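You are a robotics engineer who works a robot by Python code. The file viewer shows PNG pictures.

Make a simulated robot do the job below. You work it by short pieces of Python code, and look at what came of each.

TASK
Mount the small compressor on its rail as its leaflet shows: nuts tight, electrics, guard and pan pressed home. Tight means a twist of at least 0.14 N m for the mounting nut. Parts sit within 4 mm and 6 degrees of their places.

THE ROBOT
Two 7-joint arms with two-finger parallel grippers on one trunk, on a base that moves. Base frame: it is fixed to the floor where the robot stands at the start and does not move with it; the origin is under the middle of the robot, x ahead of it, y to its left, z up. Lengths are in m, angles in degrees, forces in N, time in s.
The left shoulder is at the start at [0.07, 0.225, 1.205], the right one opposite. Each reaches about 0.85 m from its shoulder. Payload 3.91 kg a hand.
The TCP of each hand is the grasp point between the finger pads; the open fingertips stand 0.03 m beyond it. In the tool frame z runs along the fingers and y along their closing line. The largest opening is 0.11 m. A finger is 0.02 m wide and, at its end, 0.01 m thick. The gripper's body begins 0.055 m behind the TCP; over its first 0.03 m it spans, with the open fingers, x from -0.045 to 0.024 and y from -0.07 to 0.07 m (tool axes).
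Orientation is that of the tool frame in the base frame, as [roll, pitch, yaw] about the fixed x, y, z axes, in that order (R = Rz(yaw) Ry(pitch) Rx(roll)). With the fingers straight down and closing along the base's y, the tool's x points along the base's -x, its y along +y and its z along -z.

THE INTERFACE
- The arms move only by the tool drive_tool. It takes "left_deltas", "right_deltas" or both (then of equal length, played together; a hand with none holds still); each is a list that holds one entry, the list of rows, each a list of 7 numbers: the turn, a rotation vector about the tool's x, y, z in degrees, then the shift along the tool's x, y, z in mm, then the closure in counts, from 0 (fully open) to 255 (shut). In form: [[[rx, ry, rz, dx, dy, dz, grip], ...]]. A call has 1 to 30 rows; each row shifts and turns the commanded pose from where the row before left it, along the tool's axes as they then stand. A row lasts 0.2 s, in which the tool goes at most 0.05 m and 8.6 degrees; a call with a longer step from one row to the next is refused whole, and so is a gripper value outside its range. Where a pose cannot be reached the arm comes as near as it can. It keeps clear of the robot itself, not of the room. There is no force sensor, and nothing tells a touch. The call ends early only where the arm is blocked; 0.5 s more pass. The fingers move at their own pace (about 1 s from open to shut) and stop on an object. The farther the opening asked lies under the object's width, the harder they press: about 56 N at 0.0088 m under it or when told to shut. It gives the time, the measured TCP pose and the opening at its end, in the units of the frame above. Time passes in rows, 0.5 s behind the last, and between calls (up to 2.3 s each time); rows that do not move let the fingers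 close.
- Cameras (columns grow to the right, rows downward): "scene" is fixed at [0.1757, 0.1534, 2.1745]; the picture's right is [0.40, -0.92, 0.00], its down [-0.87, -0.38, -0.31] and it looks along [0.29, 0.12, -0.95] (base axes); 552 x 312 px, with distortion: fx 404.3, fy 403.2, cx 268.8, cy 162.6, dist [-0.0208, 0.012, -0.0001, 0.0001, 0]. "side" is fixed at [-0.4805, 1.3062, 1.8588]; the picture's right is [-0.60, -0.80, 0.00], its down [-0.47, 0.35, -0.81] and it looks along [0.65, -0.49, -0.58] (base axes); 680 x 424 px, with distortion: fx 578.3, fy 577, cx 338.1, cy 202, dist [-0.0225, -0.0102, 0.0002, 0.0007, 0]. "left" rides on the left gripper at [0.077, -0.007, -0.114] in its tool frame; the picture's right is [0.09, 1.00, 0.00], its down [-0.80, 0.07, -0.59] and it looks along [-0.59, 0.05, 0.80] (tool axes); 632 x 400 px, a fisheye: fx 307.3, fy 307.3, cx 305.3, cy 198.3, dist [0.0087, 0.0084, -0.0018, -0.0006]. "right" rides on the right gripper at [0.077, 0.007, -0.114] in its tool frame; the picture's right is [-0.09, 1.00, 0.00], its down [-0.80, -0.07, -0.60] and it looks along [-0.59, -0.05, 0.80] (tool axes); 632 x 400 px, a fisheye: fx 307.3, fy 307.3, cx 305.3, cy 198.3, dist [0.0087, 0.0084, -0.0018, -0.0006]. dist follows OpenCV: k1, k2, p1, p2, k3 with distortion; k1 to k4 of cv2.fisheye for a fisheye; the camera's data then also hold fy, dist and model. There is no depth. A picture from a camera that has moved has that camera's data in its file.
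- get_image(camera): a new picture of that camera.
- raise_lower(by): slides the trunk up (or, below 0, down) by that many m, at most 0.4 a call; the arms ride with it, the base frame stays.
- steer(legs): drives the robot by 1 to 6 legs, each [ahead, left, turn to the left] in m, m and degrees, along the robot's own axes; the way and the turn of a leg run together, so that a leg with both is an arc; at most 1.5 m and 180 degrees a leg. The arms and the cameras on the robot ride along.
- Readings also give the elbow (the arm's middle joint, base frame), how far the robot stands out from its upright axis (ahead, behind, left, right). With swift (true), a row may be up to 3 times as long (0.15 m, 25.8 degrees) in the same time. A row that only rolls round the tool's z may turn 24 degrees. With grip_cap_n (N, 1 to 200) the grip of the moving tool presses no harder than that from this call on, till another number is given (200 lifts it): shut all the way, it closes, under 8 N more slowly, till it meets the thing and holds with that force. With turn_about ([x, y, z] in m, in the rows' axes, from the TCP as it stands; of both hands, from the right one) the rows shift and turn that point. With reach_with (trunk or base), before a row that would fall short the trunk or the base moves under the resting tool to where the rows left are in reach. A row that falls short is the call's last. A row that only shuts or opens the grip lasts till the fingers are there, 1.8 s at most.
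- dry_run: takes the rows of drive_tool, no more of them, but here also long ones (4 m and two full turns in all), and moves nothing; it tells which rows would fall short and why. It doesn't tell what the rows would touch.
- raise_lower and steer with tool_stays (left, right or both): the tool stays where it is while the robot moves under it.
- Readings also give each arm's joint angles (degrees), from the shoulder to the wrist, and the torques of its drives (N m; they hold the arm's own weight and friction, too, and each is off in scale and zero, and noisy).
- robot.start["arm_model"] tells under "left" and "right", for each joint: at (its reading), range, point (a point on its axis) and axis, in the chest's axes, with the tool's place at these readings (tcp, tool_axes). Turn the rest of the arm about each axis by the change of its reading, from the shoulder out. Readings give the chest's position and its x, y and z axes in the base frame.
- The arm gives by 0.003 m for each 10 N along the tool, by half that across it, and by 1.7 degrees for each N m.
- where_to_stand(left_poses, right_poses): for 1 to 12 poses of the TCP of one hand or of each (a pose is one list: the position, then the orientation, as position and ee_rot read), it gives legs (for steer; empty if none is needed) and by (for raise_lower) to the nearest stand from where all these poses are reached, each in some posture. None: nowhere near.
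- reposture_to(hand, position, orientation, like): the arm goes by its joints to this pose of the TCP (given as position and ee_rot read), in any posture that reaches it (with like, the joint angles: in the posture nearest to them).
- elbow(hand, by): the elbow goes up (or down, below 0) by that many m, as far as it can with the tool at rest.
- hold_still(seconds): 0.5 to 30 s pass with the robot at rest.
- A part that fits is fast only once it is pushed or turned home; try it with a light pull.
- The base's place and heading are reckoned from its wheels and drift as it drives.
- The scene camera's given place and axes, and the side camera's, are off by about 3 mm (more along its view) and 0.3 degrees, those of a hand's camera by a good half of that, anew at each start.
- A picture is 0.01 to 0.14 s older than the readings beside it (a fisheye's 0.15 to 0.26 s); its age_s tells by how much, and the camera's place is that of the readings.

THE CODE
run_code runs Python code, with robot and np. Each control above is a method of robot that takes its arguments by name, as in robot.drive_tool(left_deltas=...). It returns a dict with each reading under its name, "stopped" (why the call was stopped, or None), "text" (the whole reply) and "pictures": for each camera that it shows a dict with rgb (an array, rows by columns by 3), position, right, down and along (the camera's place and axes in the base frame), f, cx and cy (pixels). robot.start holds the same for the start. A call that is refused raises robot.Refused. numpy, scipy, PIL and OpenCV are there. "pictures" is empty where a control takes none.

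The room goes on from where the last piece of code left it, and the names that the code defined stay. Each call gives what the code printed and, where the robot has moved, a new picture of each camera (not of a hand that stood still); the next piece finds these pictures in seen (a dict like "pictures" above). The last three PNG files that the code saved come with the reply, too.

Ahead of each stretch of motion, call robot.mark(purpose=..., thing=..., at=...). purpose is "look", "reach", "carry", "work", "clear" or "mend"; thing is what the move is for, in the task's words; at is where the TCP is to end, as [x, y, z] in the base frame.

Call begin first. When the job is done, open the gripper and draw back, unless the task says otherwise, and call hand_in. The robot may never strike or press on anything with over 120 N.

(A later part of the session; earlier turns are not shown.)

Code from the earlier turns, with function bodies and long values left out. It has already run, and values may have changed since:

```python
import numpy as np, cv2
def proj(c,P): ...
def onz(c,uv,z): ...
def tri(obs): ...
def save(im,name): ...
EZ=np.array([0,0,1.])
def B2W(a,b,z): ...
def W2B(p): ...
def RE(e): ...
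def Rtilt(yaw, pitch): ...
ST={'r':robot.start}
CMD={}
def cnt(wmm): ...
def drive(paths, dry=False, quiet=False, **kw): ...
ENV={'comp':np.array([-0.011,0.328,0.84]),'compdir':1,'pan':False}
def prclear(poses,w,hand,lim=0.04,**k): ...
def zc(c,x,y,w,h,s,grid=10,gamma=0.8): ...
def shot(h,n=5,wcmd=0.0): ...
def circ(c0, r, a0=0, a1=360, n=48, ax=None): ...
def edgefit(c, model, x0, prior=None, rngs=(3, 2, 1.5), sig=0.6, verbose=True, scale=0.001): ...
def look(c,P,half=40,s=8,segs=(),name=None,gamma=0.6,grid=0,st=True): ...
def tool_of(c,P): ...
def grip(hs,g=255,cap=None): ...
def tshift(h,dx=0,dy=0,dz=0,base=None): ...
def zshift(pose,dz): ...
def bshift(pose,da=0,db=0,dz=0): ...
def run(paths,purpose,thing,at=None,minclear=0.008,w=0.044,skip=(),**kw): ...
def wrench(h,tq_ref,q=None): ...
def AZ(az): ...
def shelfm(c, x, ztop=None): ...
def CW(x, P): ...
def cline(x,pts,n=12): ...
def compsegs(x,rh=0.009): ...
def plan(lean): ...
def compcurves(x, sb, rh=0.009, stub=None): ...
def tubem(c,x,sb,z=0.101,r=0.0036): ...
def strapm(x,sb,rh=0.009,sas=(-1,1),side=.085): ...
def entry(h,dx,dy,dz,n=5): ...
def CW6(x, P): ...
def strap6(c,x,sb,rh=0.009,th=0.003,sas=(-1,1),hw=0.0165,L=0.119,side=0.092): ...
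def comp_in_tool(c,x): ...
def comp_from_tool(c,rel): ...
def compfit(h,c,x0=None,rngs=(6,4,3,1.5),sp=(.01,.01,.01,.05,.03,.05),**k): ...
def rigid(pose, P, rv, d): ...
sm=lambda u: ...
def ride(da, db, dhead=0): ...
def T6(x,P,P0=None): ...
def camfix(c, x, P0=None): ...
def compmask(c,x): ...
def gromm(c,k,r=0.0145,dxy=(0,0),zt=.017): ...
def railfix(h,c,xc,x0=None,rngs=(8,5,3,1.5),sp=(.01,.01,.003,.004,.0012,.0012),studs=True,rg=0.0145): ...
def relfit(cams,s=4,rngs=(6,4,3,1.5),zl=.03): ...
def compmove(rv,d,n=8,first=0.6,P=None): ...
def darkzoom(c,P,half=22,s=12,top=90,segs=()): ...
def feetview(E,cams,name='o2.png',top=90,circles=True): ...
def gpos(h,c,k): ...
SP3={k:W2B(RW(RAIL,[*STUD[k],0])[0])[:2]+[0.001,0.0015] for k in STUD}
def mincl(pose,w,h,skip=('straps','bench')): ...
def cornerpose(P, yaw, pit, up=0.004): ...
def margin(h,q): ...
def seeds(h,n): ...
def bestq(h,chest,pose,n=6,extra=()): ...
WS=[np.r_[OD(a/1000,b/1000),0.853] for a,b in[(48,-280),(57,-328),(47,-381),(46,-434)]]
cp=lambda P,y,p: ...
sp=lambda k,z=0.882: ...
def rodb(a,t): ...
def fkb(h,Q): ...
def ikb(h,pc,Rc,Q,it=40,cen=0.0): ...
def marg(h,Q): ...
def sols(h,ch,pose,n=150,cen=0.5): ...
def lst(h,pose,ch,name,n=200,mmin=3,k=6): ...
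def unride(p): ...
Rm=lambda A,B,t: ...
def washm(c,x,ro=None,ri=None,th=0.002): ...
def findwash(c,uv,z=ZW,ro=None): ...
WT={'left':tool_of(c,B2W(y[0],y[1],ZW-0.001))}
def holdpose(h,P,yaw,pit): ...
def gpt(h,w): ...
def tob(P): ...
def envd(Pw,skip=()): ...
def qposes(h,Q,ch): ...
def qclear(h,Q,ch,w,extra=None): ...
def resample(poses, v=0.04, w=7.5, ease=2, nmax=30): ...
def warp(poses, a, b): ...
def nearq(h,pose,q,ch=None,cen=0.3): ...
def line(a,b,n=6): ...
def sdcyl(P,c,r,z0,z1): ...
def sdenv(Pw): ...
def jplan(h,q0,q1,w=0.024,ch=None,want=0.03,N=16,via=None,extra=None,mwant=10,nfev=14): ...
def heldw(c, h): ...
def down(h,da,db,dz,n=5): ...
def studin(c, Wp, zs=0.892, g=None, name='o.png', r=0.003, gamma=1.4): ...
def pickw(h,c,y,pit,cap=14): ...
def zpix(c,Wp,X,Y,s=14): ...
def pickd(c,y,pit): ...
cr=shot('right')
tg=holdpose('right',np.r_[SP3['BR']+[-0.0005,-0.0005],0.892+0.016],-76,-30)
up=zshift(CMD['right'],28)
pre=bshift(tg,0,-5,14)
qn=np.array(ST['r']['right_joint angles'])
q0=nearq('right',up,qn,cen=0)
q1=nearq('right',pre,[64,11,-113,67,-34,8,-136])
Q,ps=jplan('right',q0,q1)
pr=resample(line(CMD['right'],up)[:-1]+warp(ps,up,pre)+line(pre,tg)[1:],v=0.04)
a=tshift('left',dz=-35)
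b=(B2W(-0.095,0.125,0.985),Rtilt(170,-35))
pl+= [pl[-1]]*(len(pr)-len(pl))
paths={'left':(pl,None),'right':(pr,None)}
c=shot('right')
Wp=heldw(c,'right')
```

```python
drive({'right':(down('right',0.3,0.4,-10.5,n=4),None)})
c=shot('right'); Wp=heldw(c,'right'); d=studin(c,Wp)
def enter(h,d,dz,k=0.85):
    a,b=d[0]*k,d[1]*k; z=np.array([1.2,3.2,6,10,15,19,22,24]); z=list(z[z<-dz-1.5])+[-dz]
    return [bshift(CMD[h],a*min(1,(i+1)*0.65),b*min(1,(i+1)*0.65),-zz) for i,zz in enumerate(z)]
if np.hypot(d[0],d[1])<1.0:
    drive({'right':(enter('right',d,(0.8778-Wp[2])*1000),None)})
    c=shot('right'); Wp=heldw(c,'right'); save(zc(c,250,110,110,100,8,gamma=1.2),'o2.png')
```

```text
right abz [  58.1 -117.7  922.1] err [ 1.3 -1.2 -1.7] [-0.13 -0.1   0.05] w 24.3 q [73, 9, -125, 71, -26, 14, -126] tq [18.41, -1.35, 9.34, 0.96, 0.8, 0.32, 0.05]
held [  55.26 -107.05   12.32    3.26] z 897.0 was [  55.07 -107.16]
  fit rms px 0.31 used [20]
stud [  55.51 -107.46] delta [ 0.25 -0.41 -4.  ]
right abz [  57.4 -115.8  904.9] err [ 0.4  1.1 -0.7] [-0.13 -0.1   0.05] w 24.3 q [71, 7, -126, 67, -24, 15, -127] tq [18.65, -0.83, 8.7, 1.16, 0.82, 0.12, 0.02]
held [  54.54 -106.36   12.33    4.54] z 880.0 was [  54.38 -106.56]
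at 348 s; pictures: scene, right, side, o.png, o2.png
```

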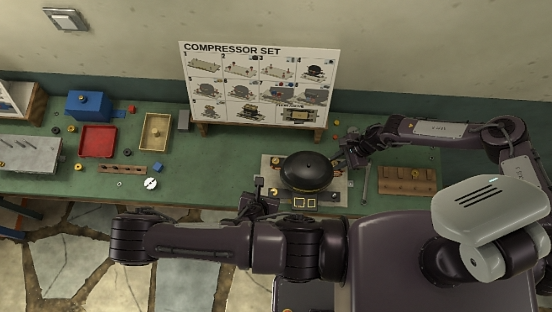

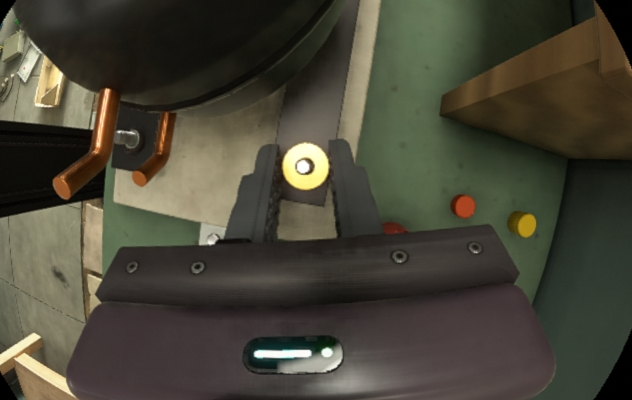

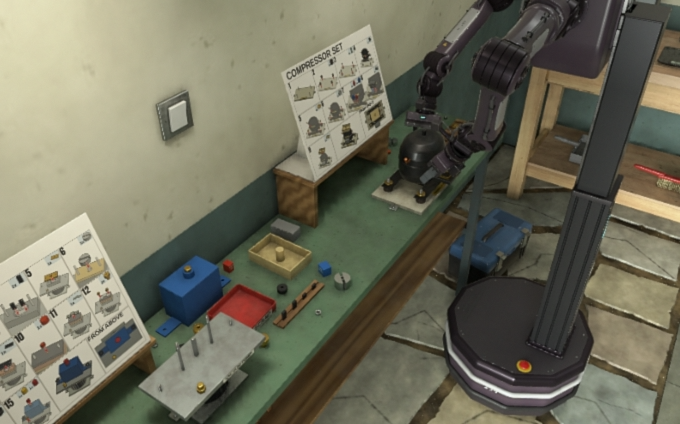

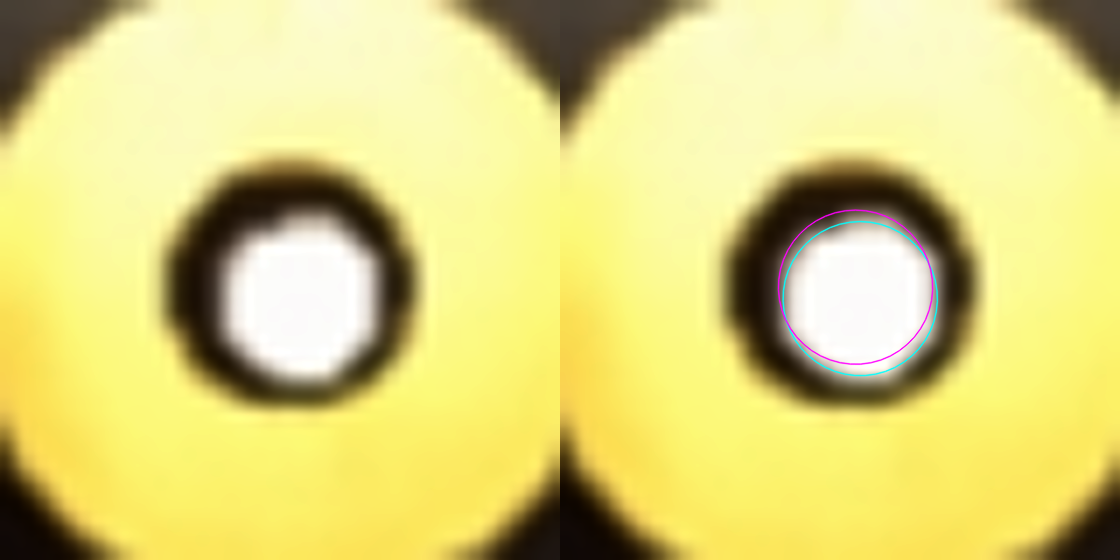

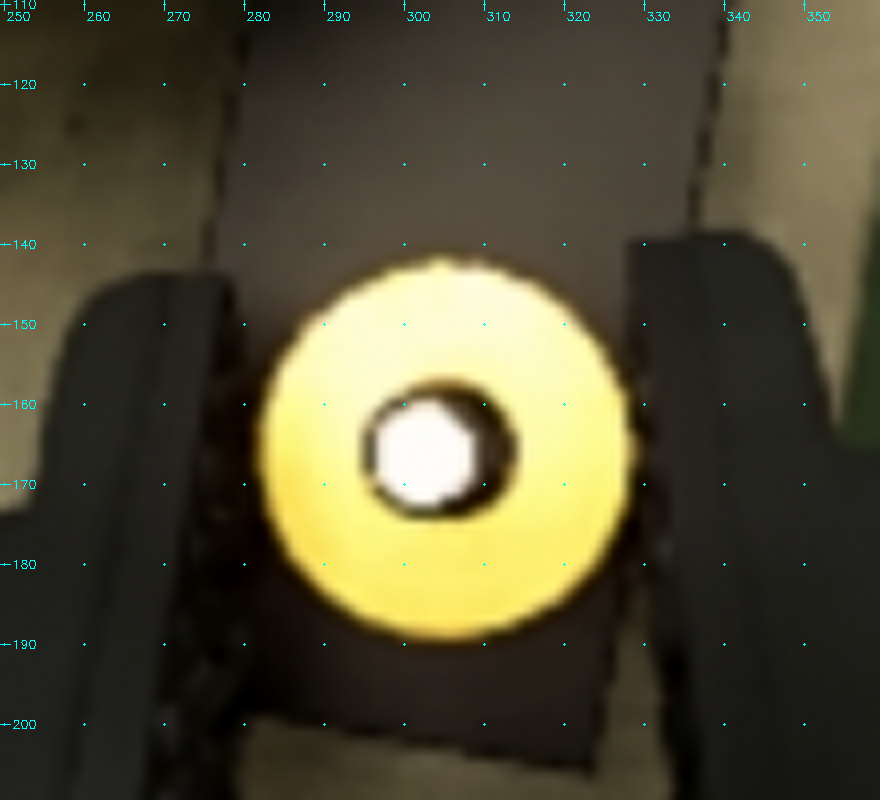

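```python
rel=zshift(CMD['right'],-1.5); out=tshift('right',dz=-40,base=rel)
g3=cp(WS[2]-[0,0,0.001],180,-30); hov=zshift(g3,14); pre=zshift(g3,34)
qn=np.array(ST['r']['right_joint angles']); q0=nearq('right',out,qn); q1=nearq('right',pre,[62,50,-125,102,-2,-41,-70])
ENV['nostud']=None
Q,ps=jplan('right',q0,q1,w=0.034)
pr=resample(line(rel,out)[:-1]+warp(ps,out,pre)+line(pre,hov)[1:],v=0.04); print(len(pr))
drive({'right':([rel,rel],[255,cnt(34)])})
run({'right':(pr,None)},'reach','washer',at=g3[0],w=0.034,minclear=0.003)
c=shot('right'); y=findwash(c,proj(c,B2W(*WS[2]))[0]); print(pickd(c,y,-30))
if abs(y[2]-0.0122)<0.0015 and np.linalg.norm(y[:2]-WS[2][:2])<0.004:
    pickw('right',c,y,-30)
```

```text
plan cost 0.45 clear mid 33 mm, margin 31, length 253 mm
18
right abz [  58.4 -117.4  902. ] err [ 1.4 -0.6 -2.1] [-0.03 -0.1   0.05] w 34.6 q [71, 7, -126, 67, -24, 15, -127] tq [18.95, -0.86, 9.13, 1.45, 0.78, 0.17, 0.12]
clear right {'bench': (27, 'tip', 17), 'shell': (27, 'tip', 0), 'tubes': (18, 'body', 0), 'straps': (14, 'tip', 0), 'studs': (9, 'tip', 0), 'board': (5, 'tip', 17)}
dry: every row is in reach
right abz [  33.1 -385.6  897.4] err [-0.4  0.4 -0.9] [-0.33  0.1   0.05] w 34.6 q [55, 51, -115, 102, -6, -47, -70] tq [12.22, 3.3, 7.09, 5.07, 0.73, -0.11, 0.06]
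washer [  42.78 -386.16   12.18    4.48]
[  0.58058262  -0.72159153 -13.56490952]
move [  0.58  -0.72 -13.56]
right abz [  32.4 -386.3  883.1] err [-1.7  0.4 -1.6] [-0.28  0.1  -0.03] w 34.6 q [54, 49, -116, 99, -5, -46, -70] tq [12.28, 2.96, 7.61, 4.56, 0.71, -0.17, 0.07]
right abz [  34.1 -386.7  884.5] err [-0.  -0.1 -0.2] [-0.53 -0.2  -0.12] w 24.2 q [54, 50, -115, 99, -6, -46, -70] tq [12.8, 2.73, 7.93, 4.92, 0.73, -0.09, 0.1]
washer [  42.31 -386.36   12.25    4.57]
in tool [-5.41 -0.14 26.92]
at 356 s; pictures: scene, right, side, o.png
```

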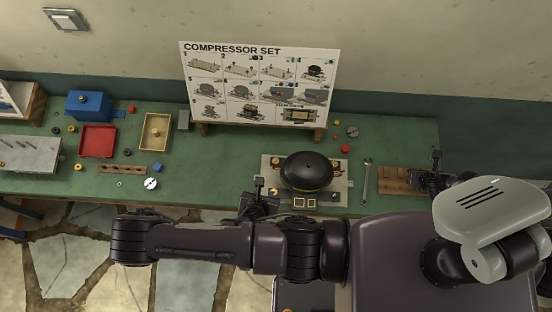

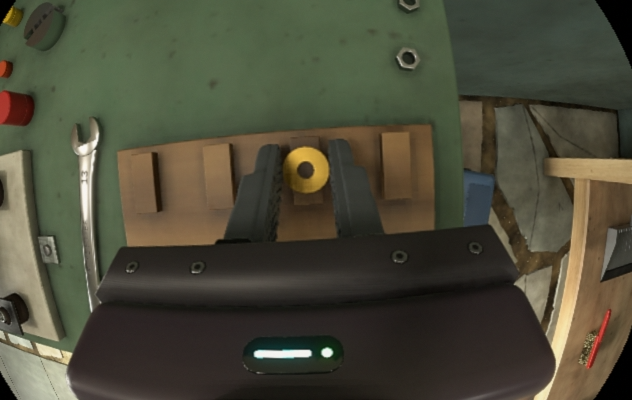

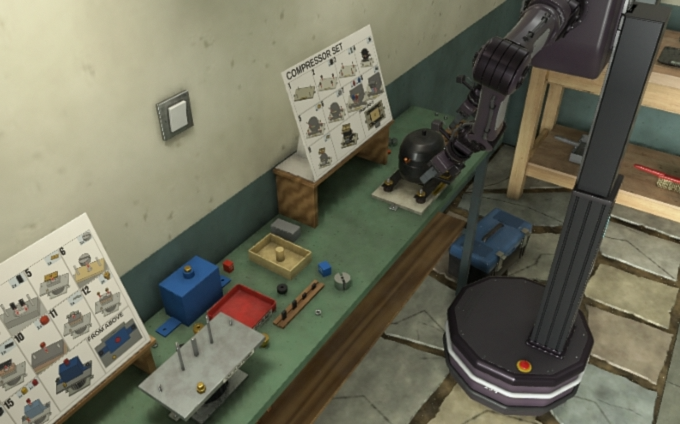

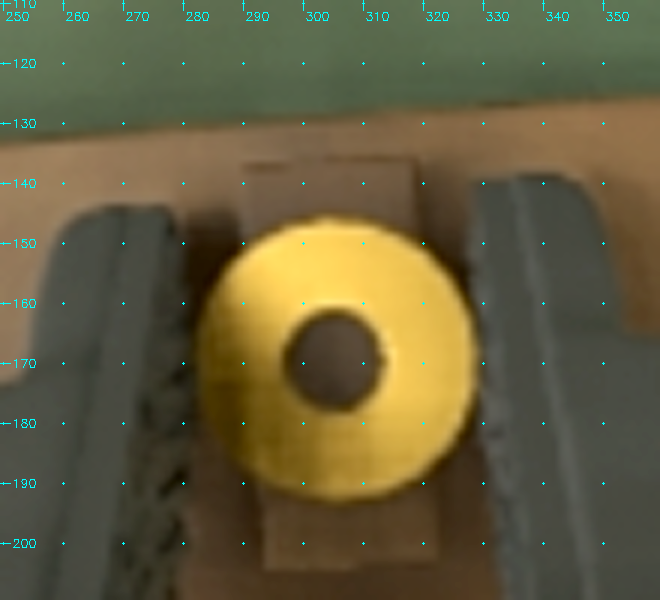

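```python
ENV['nostud']='FR'
tg=holdpose('right',np.r_[SP3['FR']+[0,-0.0005],0.892+0.016],205,-30); up=zshift(CMD['right'],28); pre=bshift(tg,-2,-4,12)
qn=np.array(ST['r']['right_joint angles']); q0=nearq('right',up,qn,cen=0); q1=nearq('right',pre,[45,20,-105,98,-30,-50,-80]); print(q1.round())
Q,ps=jplan('right',q0,q1)
pr=resample(line(CMD['right'],up)[:-1]+warp(ps,up,pre)+line(pre,tg)[1:],v=0.036); print(len(pr))
run({'right':(pr,None)},'carry','washer',at=holdpose('right',np.r_[SP3['FR'],0.877],205,-30)[0],w=0.024,minclear=0.003)
c=shot('right'); Wp=heldw(c,'right'); d=studin(c,Wp,g=SP3['FR'])
```

```text
[  41.   20. -102.  103.  -17.  -67.  -83.]
plan cost 0.33 clear mid 36 mm, margin 33, length 298 mm
12
clear right {'bench': (25, 'tip', 0), 'shell': (15, 'tip', 11), 'board': (3, 'tip', 0)}
dry: every row is in reach
right abz [ -63.3 -109.5  931.5] err [ 0.4  0.4 -2.5] [-0.23 -0.2  -0.12] w 24.2 q [48, 16, -109, 100, -23, -65, -70] tq [11.94, -1.8, 8.92, 7.17, 0.71, -0.11, 0.08]
held [ -56.11 -105.57   12.29    4.44] z 906.4 was [ -56.14 -105.65]
  fit rms px 0.33 used [20]
stud [ -55.93 -105.62] delta [  0.17  -0.04 -13.41]
at 358 s; pictures: scene, right, side, o.png
```

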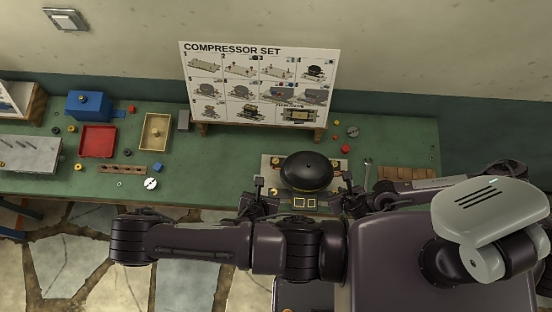

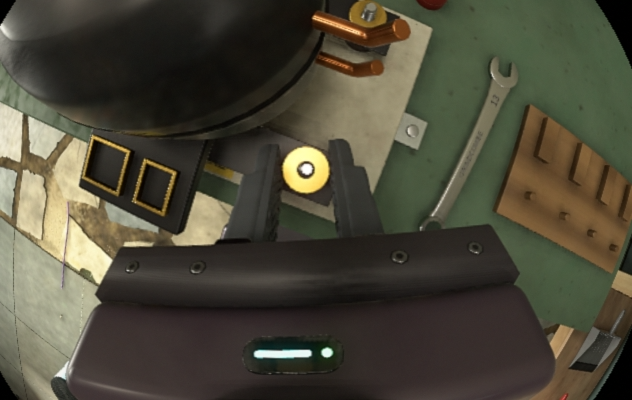

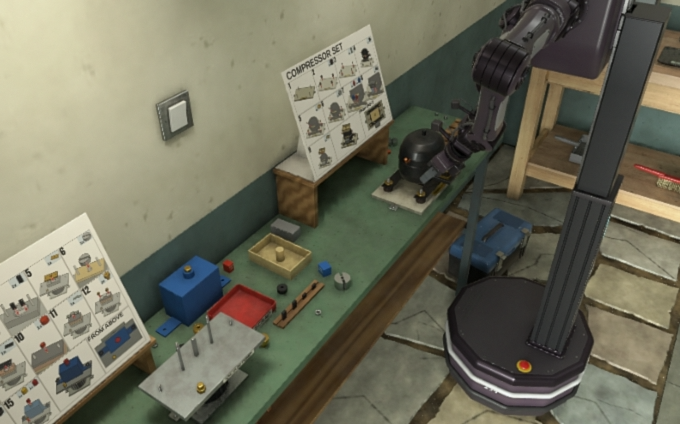

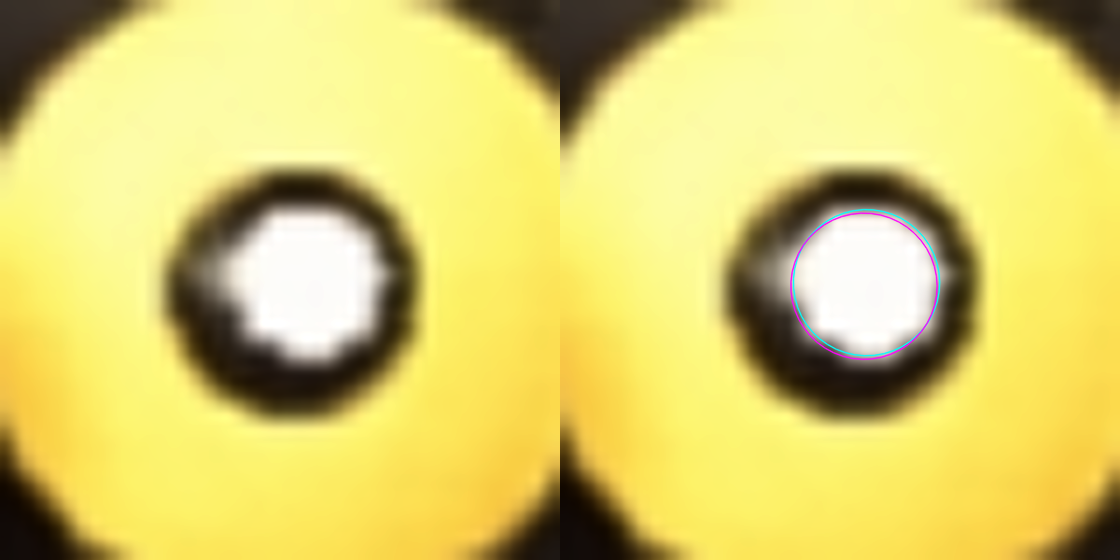

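```python
drive({'right':(down('right',0.1,0,-9,n=3),None)})
c=shot('right'); Wp=heldw(c,'right'); d=studin(c,Wp)
if np.hypot(d[0],d[1])<1.1:
    drive({'right':(enter('right',d,(0.8775-Wp[2])*1000),None)})
    c=shot('right'); Wp=heldw(c,'right'); save(zc(c,250,110,110,100,8,gamma=1.2),'o2.png')
```

```text
right abz [ -63.4 -109.7  923.1] err [ 0.2  0.2 -1.9] [-0.23 -0.1  -0.12] w 24.2 q [48, 16, -111, 98, -21, -64, -70] tq [11.61, -2.9, 8.64, 6.8, 0.64, -0.09, 0.07]
held [ -56.17 -106.37   12.27    3.04] z 898.8 was [ -56.34 -106.37]
  fit rms px 0.38 used [20]
stud [ -56.23 -106.2 ] delta [-0.06  0.16 -5.76]
right abz [ -64.1 -108.6  905.8] err [-0.4  1.2  1. ] [-0.23 -0.1  -0.12] w 24.2 q [48, 14, -114, 95, -18, -62, -70] tq [11.12, -2.67, 6.99, 5.52, 0.45, 0.09, 0.06]
held [ -56.53 -104.9    12.25    3.34] z 880.6 was [ -56.59 -104.89]
at 361 s; pictures: scene, right, side, o.png, o2.png
```

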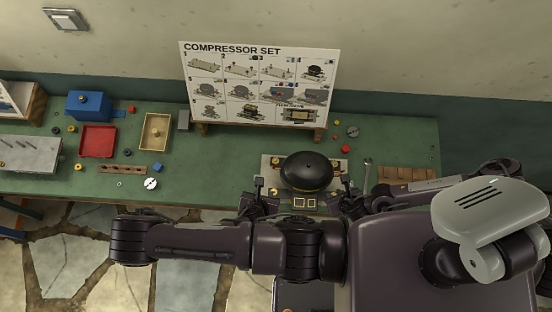

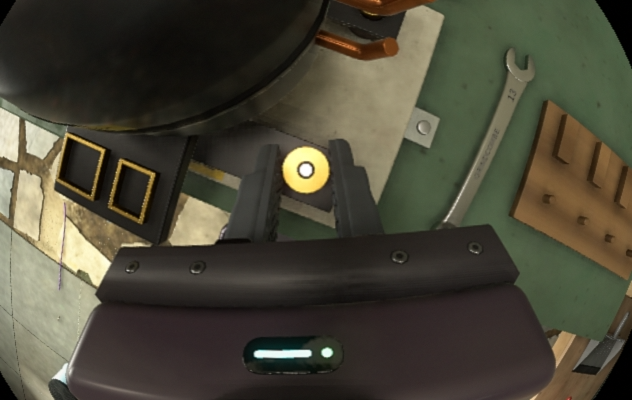

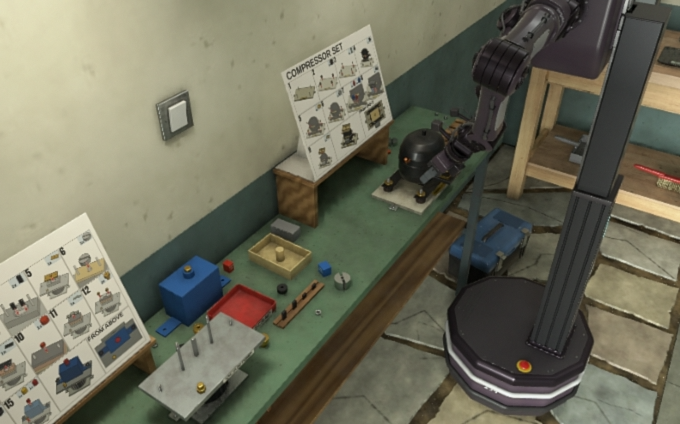

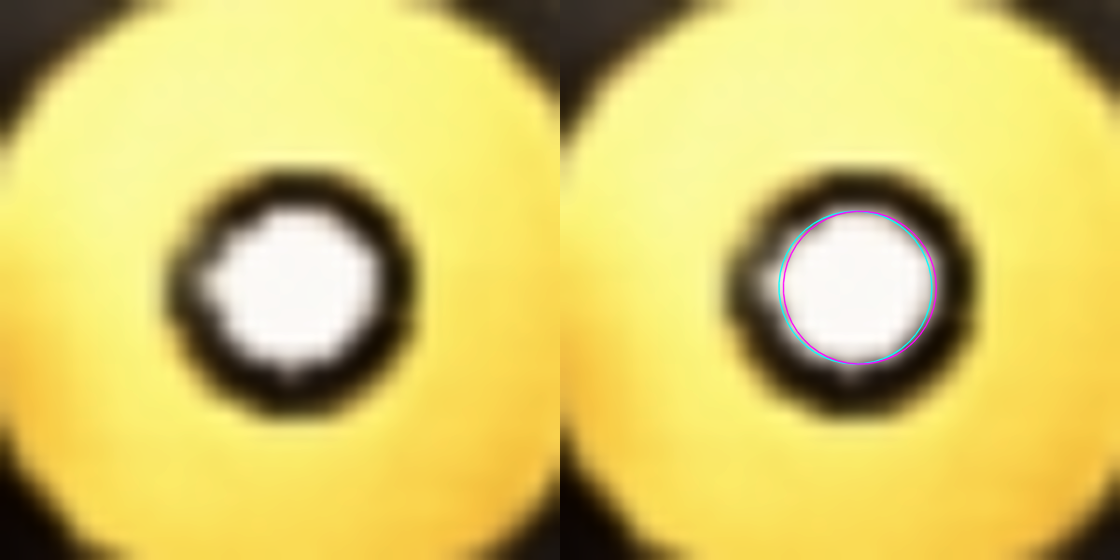

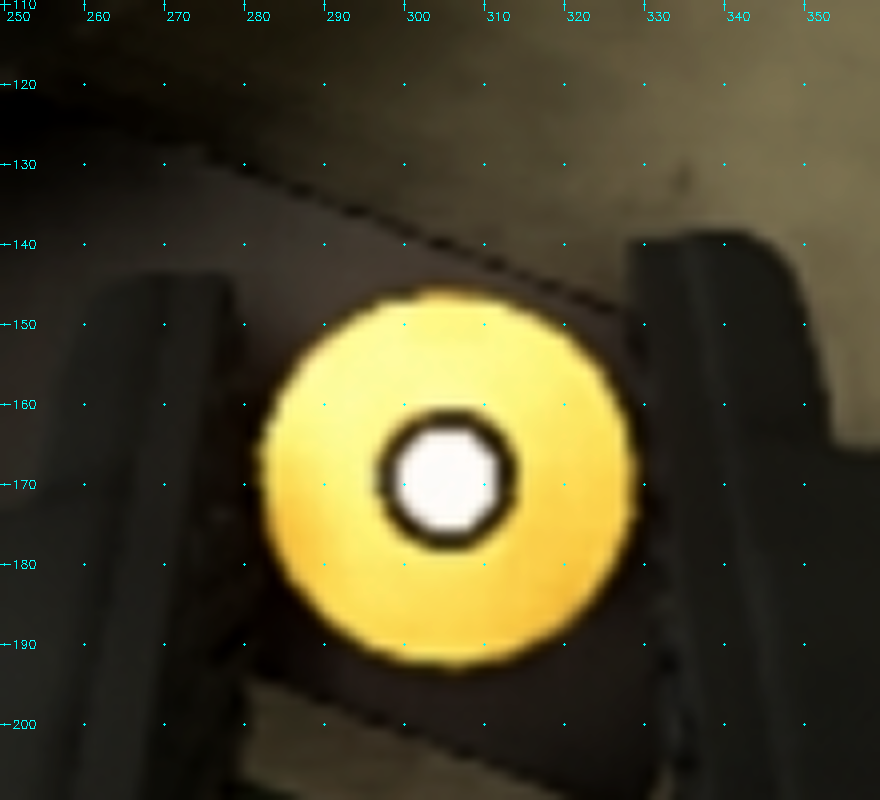

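```python
def hexm(x,af=0.013,n=5,z=None):
    # x: a,b,z of the top face, azimuth of a flat's normal (rad)
    P=B2W(*x[:3]); C=[]
    for i in range(6):
        t=np.degrees(x[3])+60*i; C.append(P+AZ(t)*af/2+np.linspace(-1,1,n)[:,None]*AZ(t+90)*af*0.2)
    return C
def hexsil(c,x,af=0.013,H=0.0065,n=5):
    P=B2W(*x[:3]); C=[]
    for i in range(6):
        t=np.degrees(x[3])+60*i; vis=(c['position']-P-AZ(t)*af/2)@AZ(t)>0
        C.append(P-EZ*(H if vis else 0)+AZ(t)*af/2+np.linspace(-1,1,n)[:,None]*AZ(t+90)*af*0.2)
    return C
def findnut(c,uv,z,name='o.png',show_=True,rngs=(3,2,1.5)):
    p=W2B(onz(c,uv,z)); best=None
    h=edgefit(c,lambda y:[circ(B2W(y[0],y[1],z),y[2],0,345,20)],[p[0],p[1],0.0041],rngs=(2,1.5),verbose=False)
    # orientation: brightness on a ring between flats and corners
    t=np.arange(0,360,3.); P=B2W(h[0],h[1],z); g=c['rgb'].astype(np.float32)[:,:,2]
    uvr=proj(c,np.array([P+AZ(k)*0.0069 for k in t])).astype(np.float32); val=cv2.remap(g,uvr[:,:1],uvr[:,1:],cv2.INTER_CUBIC).ravel()
    ph=np.degrees(np.angle((val*np.exp(6j*np.radians(t))).sum()))/6+30
    y=edgefit(c,lambda y:hexm([y[0],y[1],z,y[2]],y[3]),[h[0],h[1],np.radians(ph),0.013],rngs=(1.5,1.2),verbose=False)
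    az=(np.degrees(y[2])+30)%60-30; print('hole',(h*1000).round(2),'hex',(y[:2]*1000).round(2),'flat az %.1f (ring %.1f) af %.2f'%(az,(ph+30)%60-30,y[3]*1000))
    im=look(c,P,20,14,[circ(B2W(h[0],h[1],z),h[2])]+hexm([y[0],y[1],z,y[2]],y[3]))
    if name: save(np.hstack([look(c,P,20,14,[]),im]),name)
    return np.r_[h[:2],z,az],y
n2,_=findnut(cr,(326,58),0.8465)
c=shot('right'); save(zc(c,330,0,100,60,8),'o2.png')
```

```text
hole [ 105.69 -452.46    4.17] hex [ 105.57 -452.44] flat az -9.6 (ring -10.3) af 13.06
at 361 s; pictures: o.png, o2.png
```

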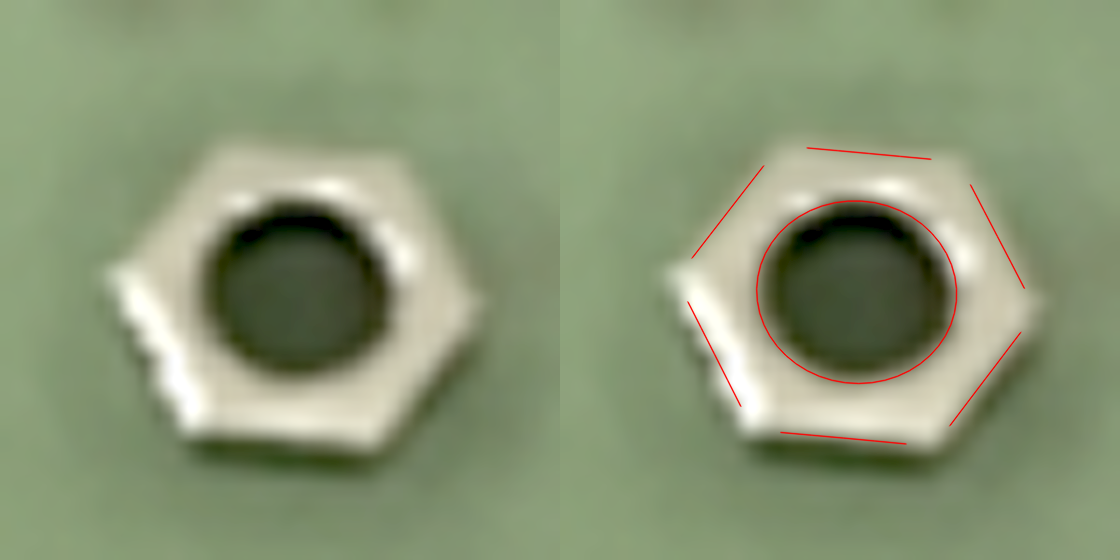

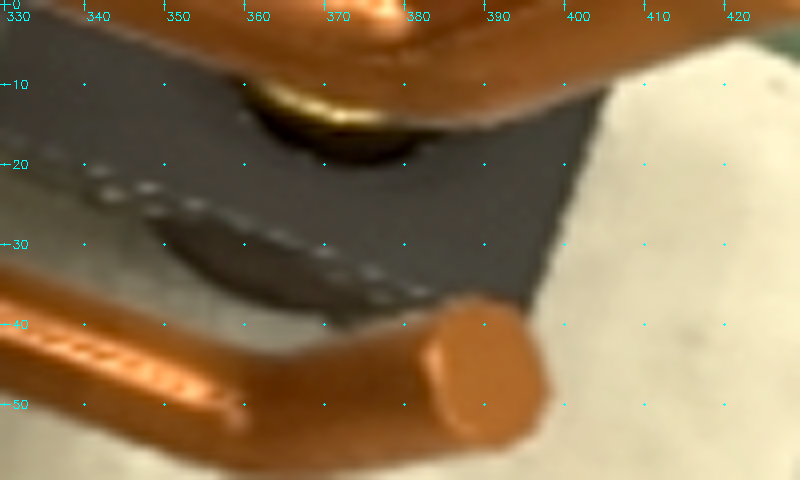

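```python
save(np.hstack([zc(c,530,180,100,80,8),zc(cr,70,230,80,80,8)]),'o.png')
```

```text
at 361 s; pictures: o.png
```

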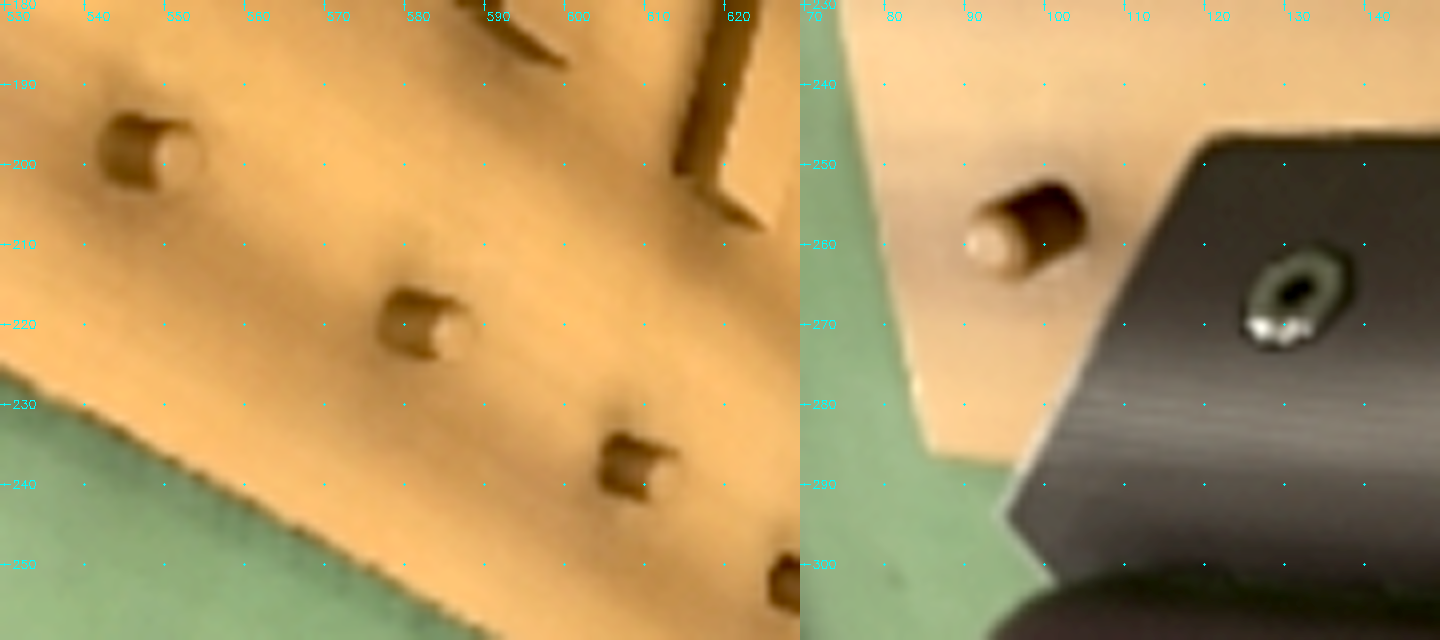

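```python
t=tri([(c,(551.8,198.6)),(cr,(94,260))]); print(W2B(t[0])*1000,t[1])
ZN=0.8465   # top of a nut on the bench, as the hands see it
PN=-48
def nutpose(P,yaw,pit=PN,up=0.0024): return cornerpose(B2W(*P),yaw,pit,up)
gN=nutpose([n2[0],n2[1],ZN-0.00325],200.4); print(W2B(gN[0])); prclear([gN],0.024,'right')
rel=CMD['right']; out=tshift('right',dz=-38,base=rel); hov=zshift(gN,14); pre=zshift(gN,40)
qn=np.array(ST['r']['right_joint angles']); q0=nearq('right',out,qn); q1=nearq('right',pre,[50,55,-105,96,-10,-25,-90]); print(q1.round())
ENV['nostud']=None
Q,ps=jplan('right',q0,q1,w=0.03)
pr=resample(line(rel,out)[:-1]+warp(ps,out,pre)+line(pre,hov)[1:],v=0.042); print(len(pr)); prclear(pr,0.03,'right'); r=drive({'right':(pr,None)},dry=True)
```

```text
[  -8.34828449 -283.8359472   854.94214631] [[-0.1, 0.6], [-0.2, -0.6]]
[ 0.09130511 -0.45781335  0.86835537]
clear right {'bench': (1, 'tip', 0), 'board': (3, 'finger', 0)}
[  29.   61.  -87.   90.   14.  -12. -112.]
plan cost 0.57 clear mid 30 mm, margin 33, length 386 mm
13
clear right {'bench': (15, 'tip', 12), 'shell': (24, 'tip', 0), 'shelf': (30, 'tip', 0), 'straps': (15, 'tip', 0), 'studs': (7, 'tip', 0), 'plate': (35, 'tip', 0), 'board': (11, 'finger', 12)}
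dry: every row is in reach
at 361 s; pictures: scene, side
```

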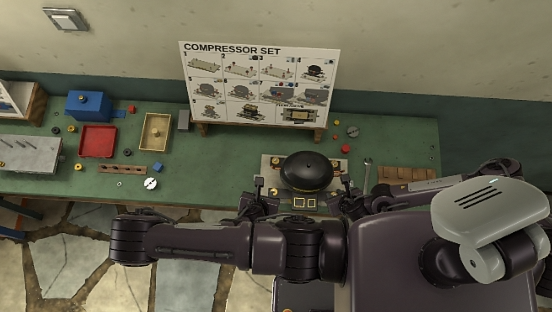

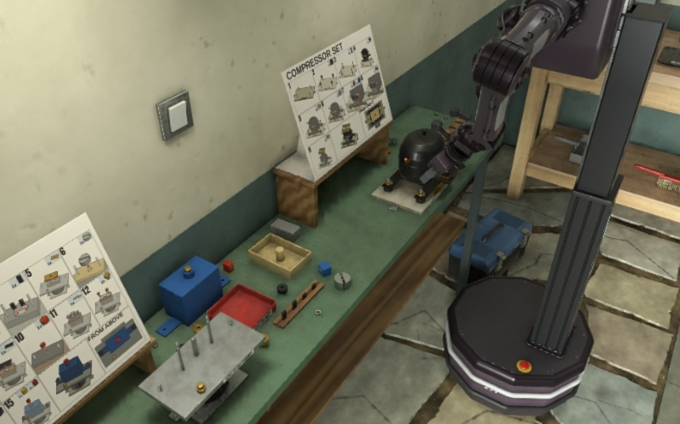

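```python
drive({'right':([CMD['right']],cnt(32))})
g=[cnt(32)]*4+list(np.round(np.linspace(cnt(32),cnt(24),len(pr)-4)))
run({'right':(pr,g)},'reach','nut',at=gN[0],w=0.03,minclear=0.005)
c=shot('right'); n2b,yy=findnut(c,proj(c,B2W(*n2[:3]))[0],ZN)
t=tri([(c,proj(c,B2W(*n2b[:3]))[0]),(cr,proj(cr,B2W(*n2[:3]))[0])]); print('tri',W2B(t[0])*1000,t[1])
```

```text
right abz [ -63.9 -108.3  904.1] err [-0.2  1.4 -0.7] [-0.23 -0.1  -0.12] w 32.3 q [48, 14, -114, 95, -18, -62, -70] tq [11.35, -1.72, 8.13, 6.61, 0.73, -0.13, 0.04]
clear right {'bench': (15, 'tip', 12), 'shell': (24, 'tip', 0), 'shelf': (30, 'tip', 0), 'straps': (15, 'tip', 0), 'studs': (7, 'tip', 0), 'board': (11, 'finger', 12)}
dry: every row is in reach
right abz [  89.8 -456.3  880.5] err [-1.5  1.5 -1.9] [ 0.13 -0.3  -0.3 ] w 24.9 q [50, 54, -121, 84, 26, -15, -99] tq [12.23, 5.12, 6.85, 2.76, 1.35, 0.22, 0.02]
hole [ 106.11 -452.48    4.51] hex [ 107.04 -452.93] flat az -7.1 (ring -21.2) af 12.93
tri [ 106.22588627 -452.44173531  845.4619064 ] [[0.1, 0.3], [-0.2, -0.2]]
at 366 s; pictures: scene, right, side, o.png
```

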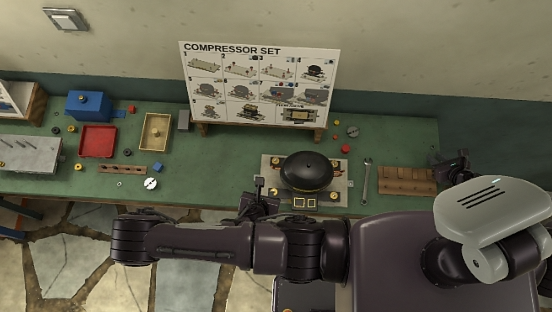

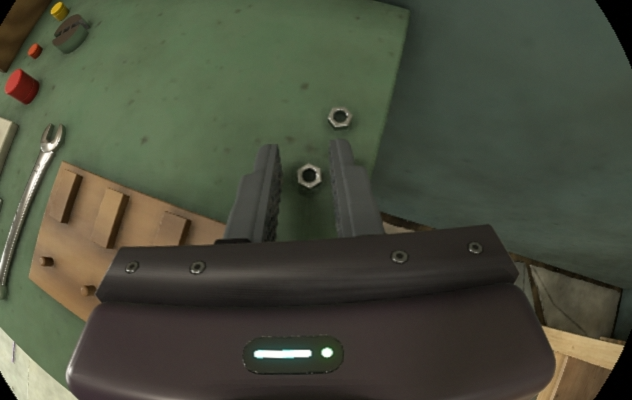

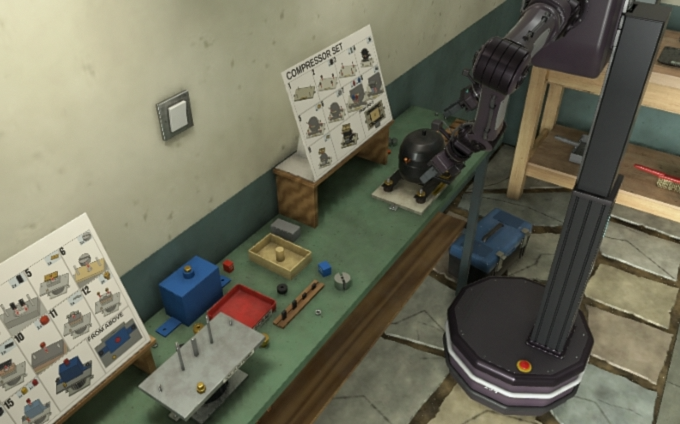

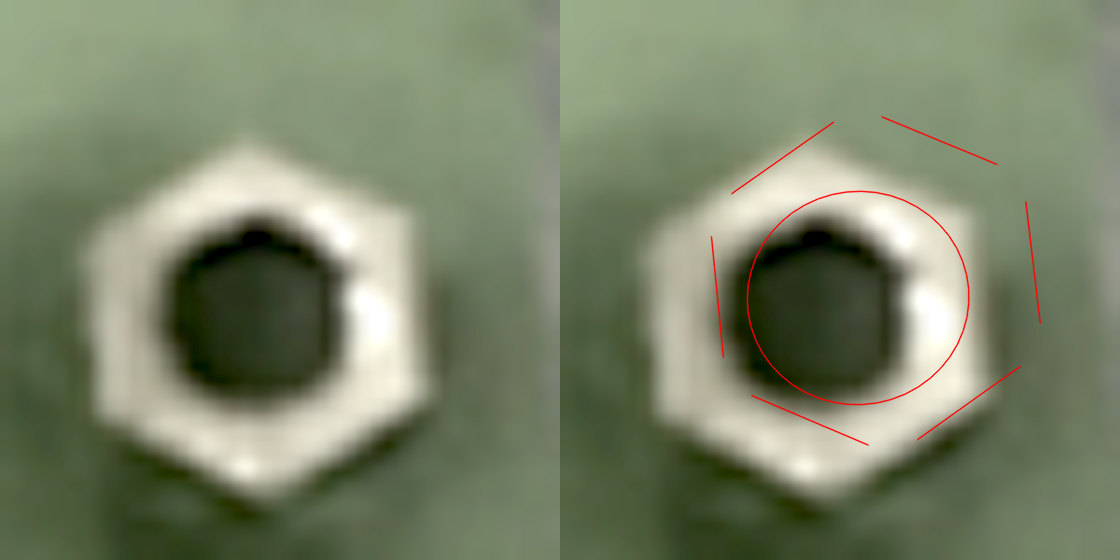

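```python
def nutcen(c,uv,z,R=7):
    # bright ring round a dark bore: best match of a ring template
    g=cv2.GaussianBlur(c['rgb'].astype(np.float32).mean(2),(0,0),0.6); p=onz(c,uv,z); t=np.arange(0,360,15.)
    r1=proj(c,np.array([p+AZ(k)*0.0054 for k in t]))-proj(c,p); r2=proj(c,np.array([p+AZ(k)*0.0028 for k in t]))-proj(c,p); best=None
    for du in np.arange(-R,R+.1,.5):
        for dv in np.arange(-R,R+.1,.5):
            q=np.array(uv)+[du,dv]; a=(q+r1).astype(np.float32); b=(q+r2).astype(np.float32)
            s=np.minimum(cv2.remap(g,a[:,:1],a[:,1:],1),200).mean()-cv2.remap(g,b[:,:1],b[:,1:],1).mean()
            if best is None or s>best[0]: best=(s,q)
    return best[1]
uv=nutcen(c,proj(c,B2W(*n2[:3]))[0],ZN); n2b,yy=findnut(c,uv,ZN)
t=tri([(c,proj(c,B2W(yy[0],yy[1],ZN))[0]),(cr,proj(cr,B2W(*n2[:3]))[0])]); print('tri',W2B(t[0])*1000,t[1])
uv=nutcen(c,(340,117),ZN); n1,yy1=findnut(c,uv,ZN,name='o2.png')
```

```text
hole [ 104.88 -451.03    4.18] hex [ 104.74 -450.97] flat az -10.3 (ring -9.9) af 12.79
tri [ 102.73383651 -452.02475978  854.66237763] [[-0.0, -0.1], [0.0, 0.1]]
hole [ 145.64 -457.88    4.19] hex [ 145.33 -457.9 ] flat az 22.0 (ring 23.4) af 12.86
at 366 s; pictures: o.png, o2.png
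```

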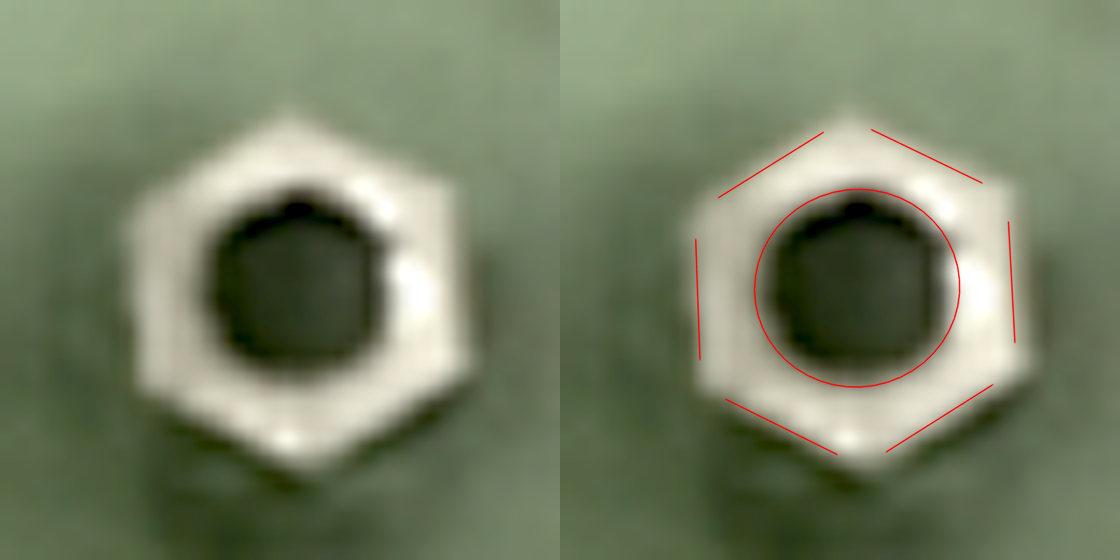

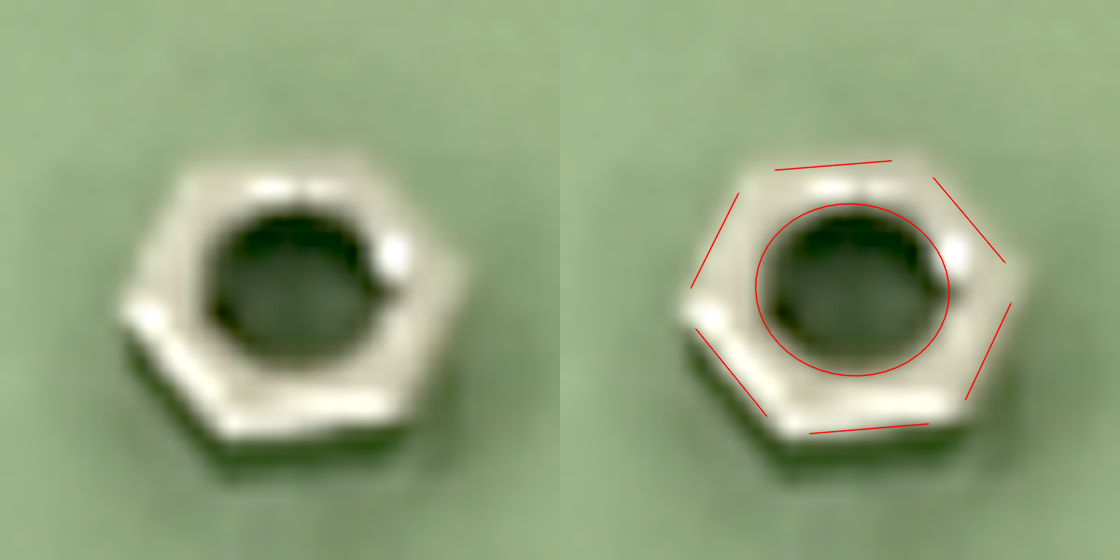

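```python
def corner(c): p,R=c['tool']; return W2B(p+R@np.array([-0.010,0,0.030]))
k=corner(c); d=(np.array([104.8e-3,-451.0e-3,0.8395])-k)*1000; print(k*1000,d)
tq0=np.array(ST['r']['right_joint torques'])
drive({'right':(down('right',*d,n=4),None)})
c=shot('right'); print('corner',corner(c)*1000,wrench('right',tq0).round(1)); uv=nutcen(c,proj(c,B2W(*n2b[:3]))[0],ZN,3); nn,yy=findnut(c,uv,ZN-0.001)
```

```text
[ 103.46681891 -450.51105257  853.38662052] [  1.33318109  -0.48894743 -13.88662052]
right abz [  91.1 -457.4  866.6] err [-1.6  0.9 -1.9] [ 0.13 -0.3  -0.3 ] w 24.9 q [48, 52, -120, 80, 27, -14, -98] tq [11.49, 4.44, 6.57, 2.04, 1.24, 0.08, 0.01]
corner [ 105.27648156 -452.40466362  839.47843807] [ 2.5  0.5 -5. ]
hole [ 105.42 -452.3     4.27] hex [ 105.38 -452.31] flat az -10.5 (ring -10.5) af 12.86
at 367 s; pictures: scene, right, side, o.png
```

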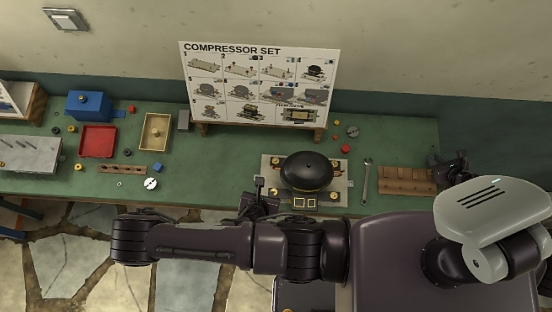

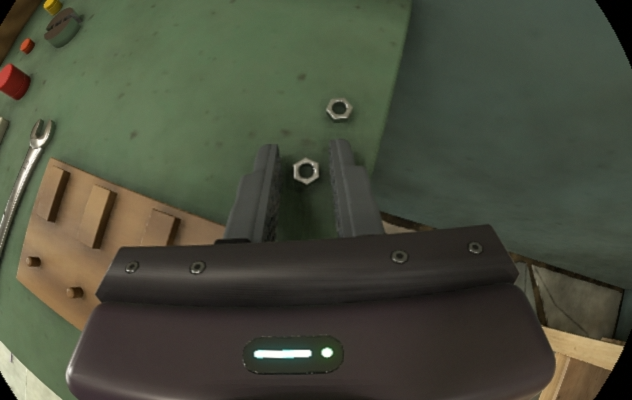

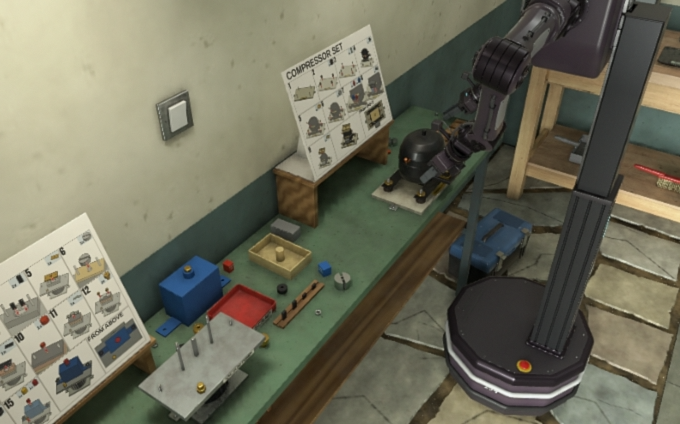

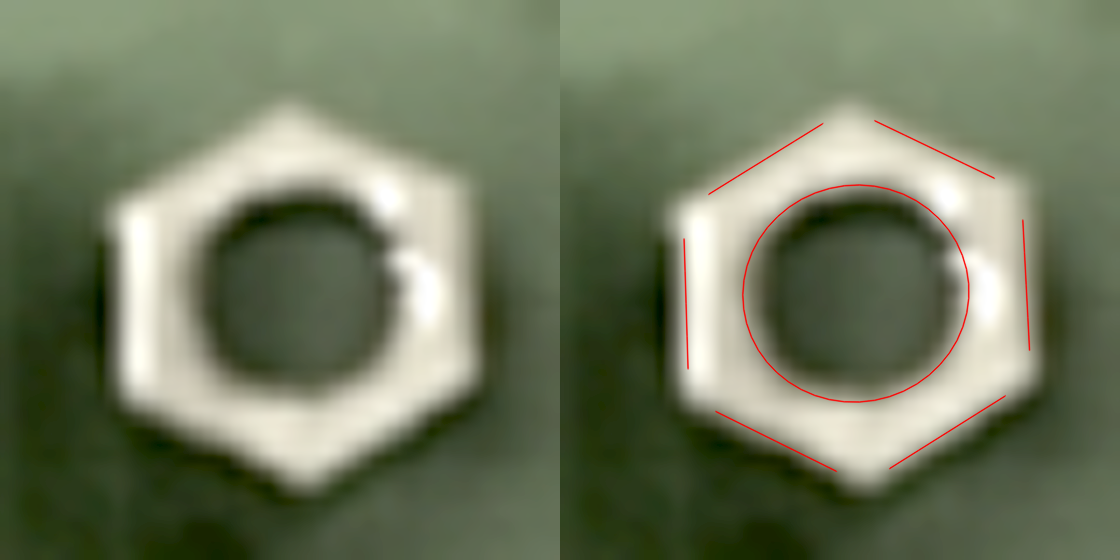

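```python
drive({'right':([zshift(CMD['right'],-1.0)],None)}); grip(['right'],255,cap=20)
c=shot('right'); ZN=0.8448; uv=nutcen(c,proj(c,B2W(*nn[:3]))[0],ZN,3); nn,yy=findnut(c,uv,ZN); print('corner',corner(c)*1000)
NT={'right':tool_of(c,B2W(yy[0],yy[1],ZN))}; NUV={'right':proj(c,B2W(yy[0],yy[1],ZN))[0]}; print(NT['right']*1000)
WT['right']=NT['right']
ENV['nostud']='FR'
ZS=0.894
tg=holdpose('right',np.r_[SP3['FR']+[-0.0003,0],ZS+0.0065+0.012],288,PN); up=zshift(CMD['right'],30); pre=bshift(tg,0,-5,12)
qn=np.array(ST['r']['right_joint angles']); q0=nearq('right',up,qn,cen=0); q1=nearq('right',pre,[65,41,-108,96,-30,14,-143]); print(q1.round())
Q,ps=jplan('right',q0,q1,w=0.013)
pr=resample(line(CMD['right'],up)[:-1]+warp(ps,up,pre)+line(pre,tg)[1:],v=0.04); print(len(pr)); prclear(pr,0.013,'right')
sw=[holdpose('right',np.r_[SP3['FR'],ZS+0.004],y,PN) for y in np.linspace(288,168,7)]; prclear(sw,0.024,'right')
r=drive({'right':(pr+sw,None)},dry=True)
```

```text
right abz [  91.  -457.4  866.6] err [-1.7  0.9 -0.9] [ 0.13 -0.3  -0.3 ] w 24.9 q [48, 52, -120, 80, 27, -14, -98] tq [12.35, 4.52, 6.17, 2.79, 1.19, 0.16, 0.12]
right abz [  91.1 -457.8  866.5] err [-1.5  0.5 -1. ] [-0.12  0.2   0.11] w 12.3 q [48, 52, -120, 80, 27, -14, -98] tq [10.35, 4.91, 5.32, 2.21, 0.99, 0.1, 0.1]
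hole [ 105.9  -451.84    4.25] hex [ 105.65 -451.72] flat az -9.3 (ring -8.6) af 12.75
corner [ 105.60743306 -452.2702755   840.05426815]
[-6.31072108 -0.50046435 27.00633565]
[  60.   28. -111.   89.  -24.   13. -144.]
plan cost 0.65 clear mid 30 mm, margin 27, length 381 mm
15
clear right {'bench': (13, 'tip', 0), 'shell': (15, 'tip', 14), 'tubes': (5, 'body', 14), 'straps': (37, 'tip', 14), 'board': (13, 'finger', 0)}
clear right {'shell': (11, 'tip', 0), 'tubes': (5, 'body', 0), 'shelf': (21, 'carr', 6), 'straps': (23, 'tip', 0)}
dry: every row is in reach
at 369 s; pictures: scene, right, side, o.png
```

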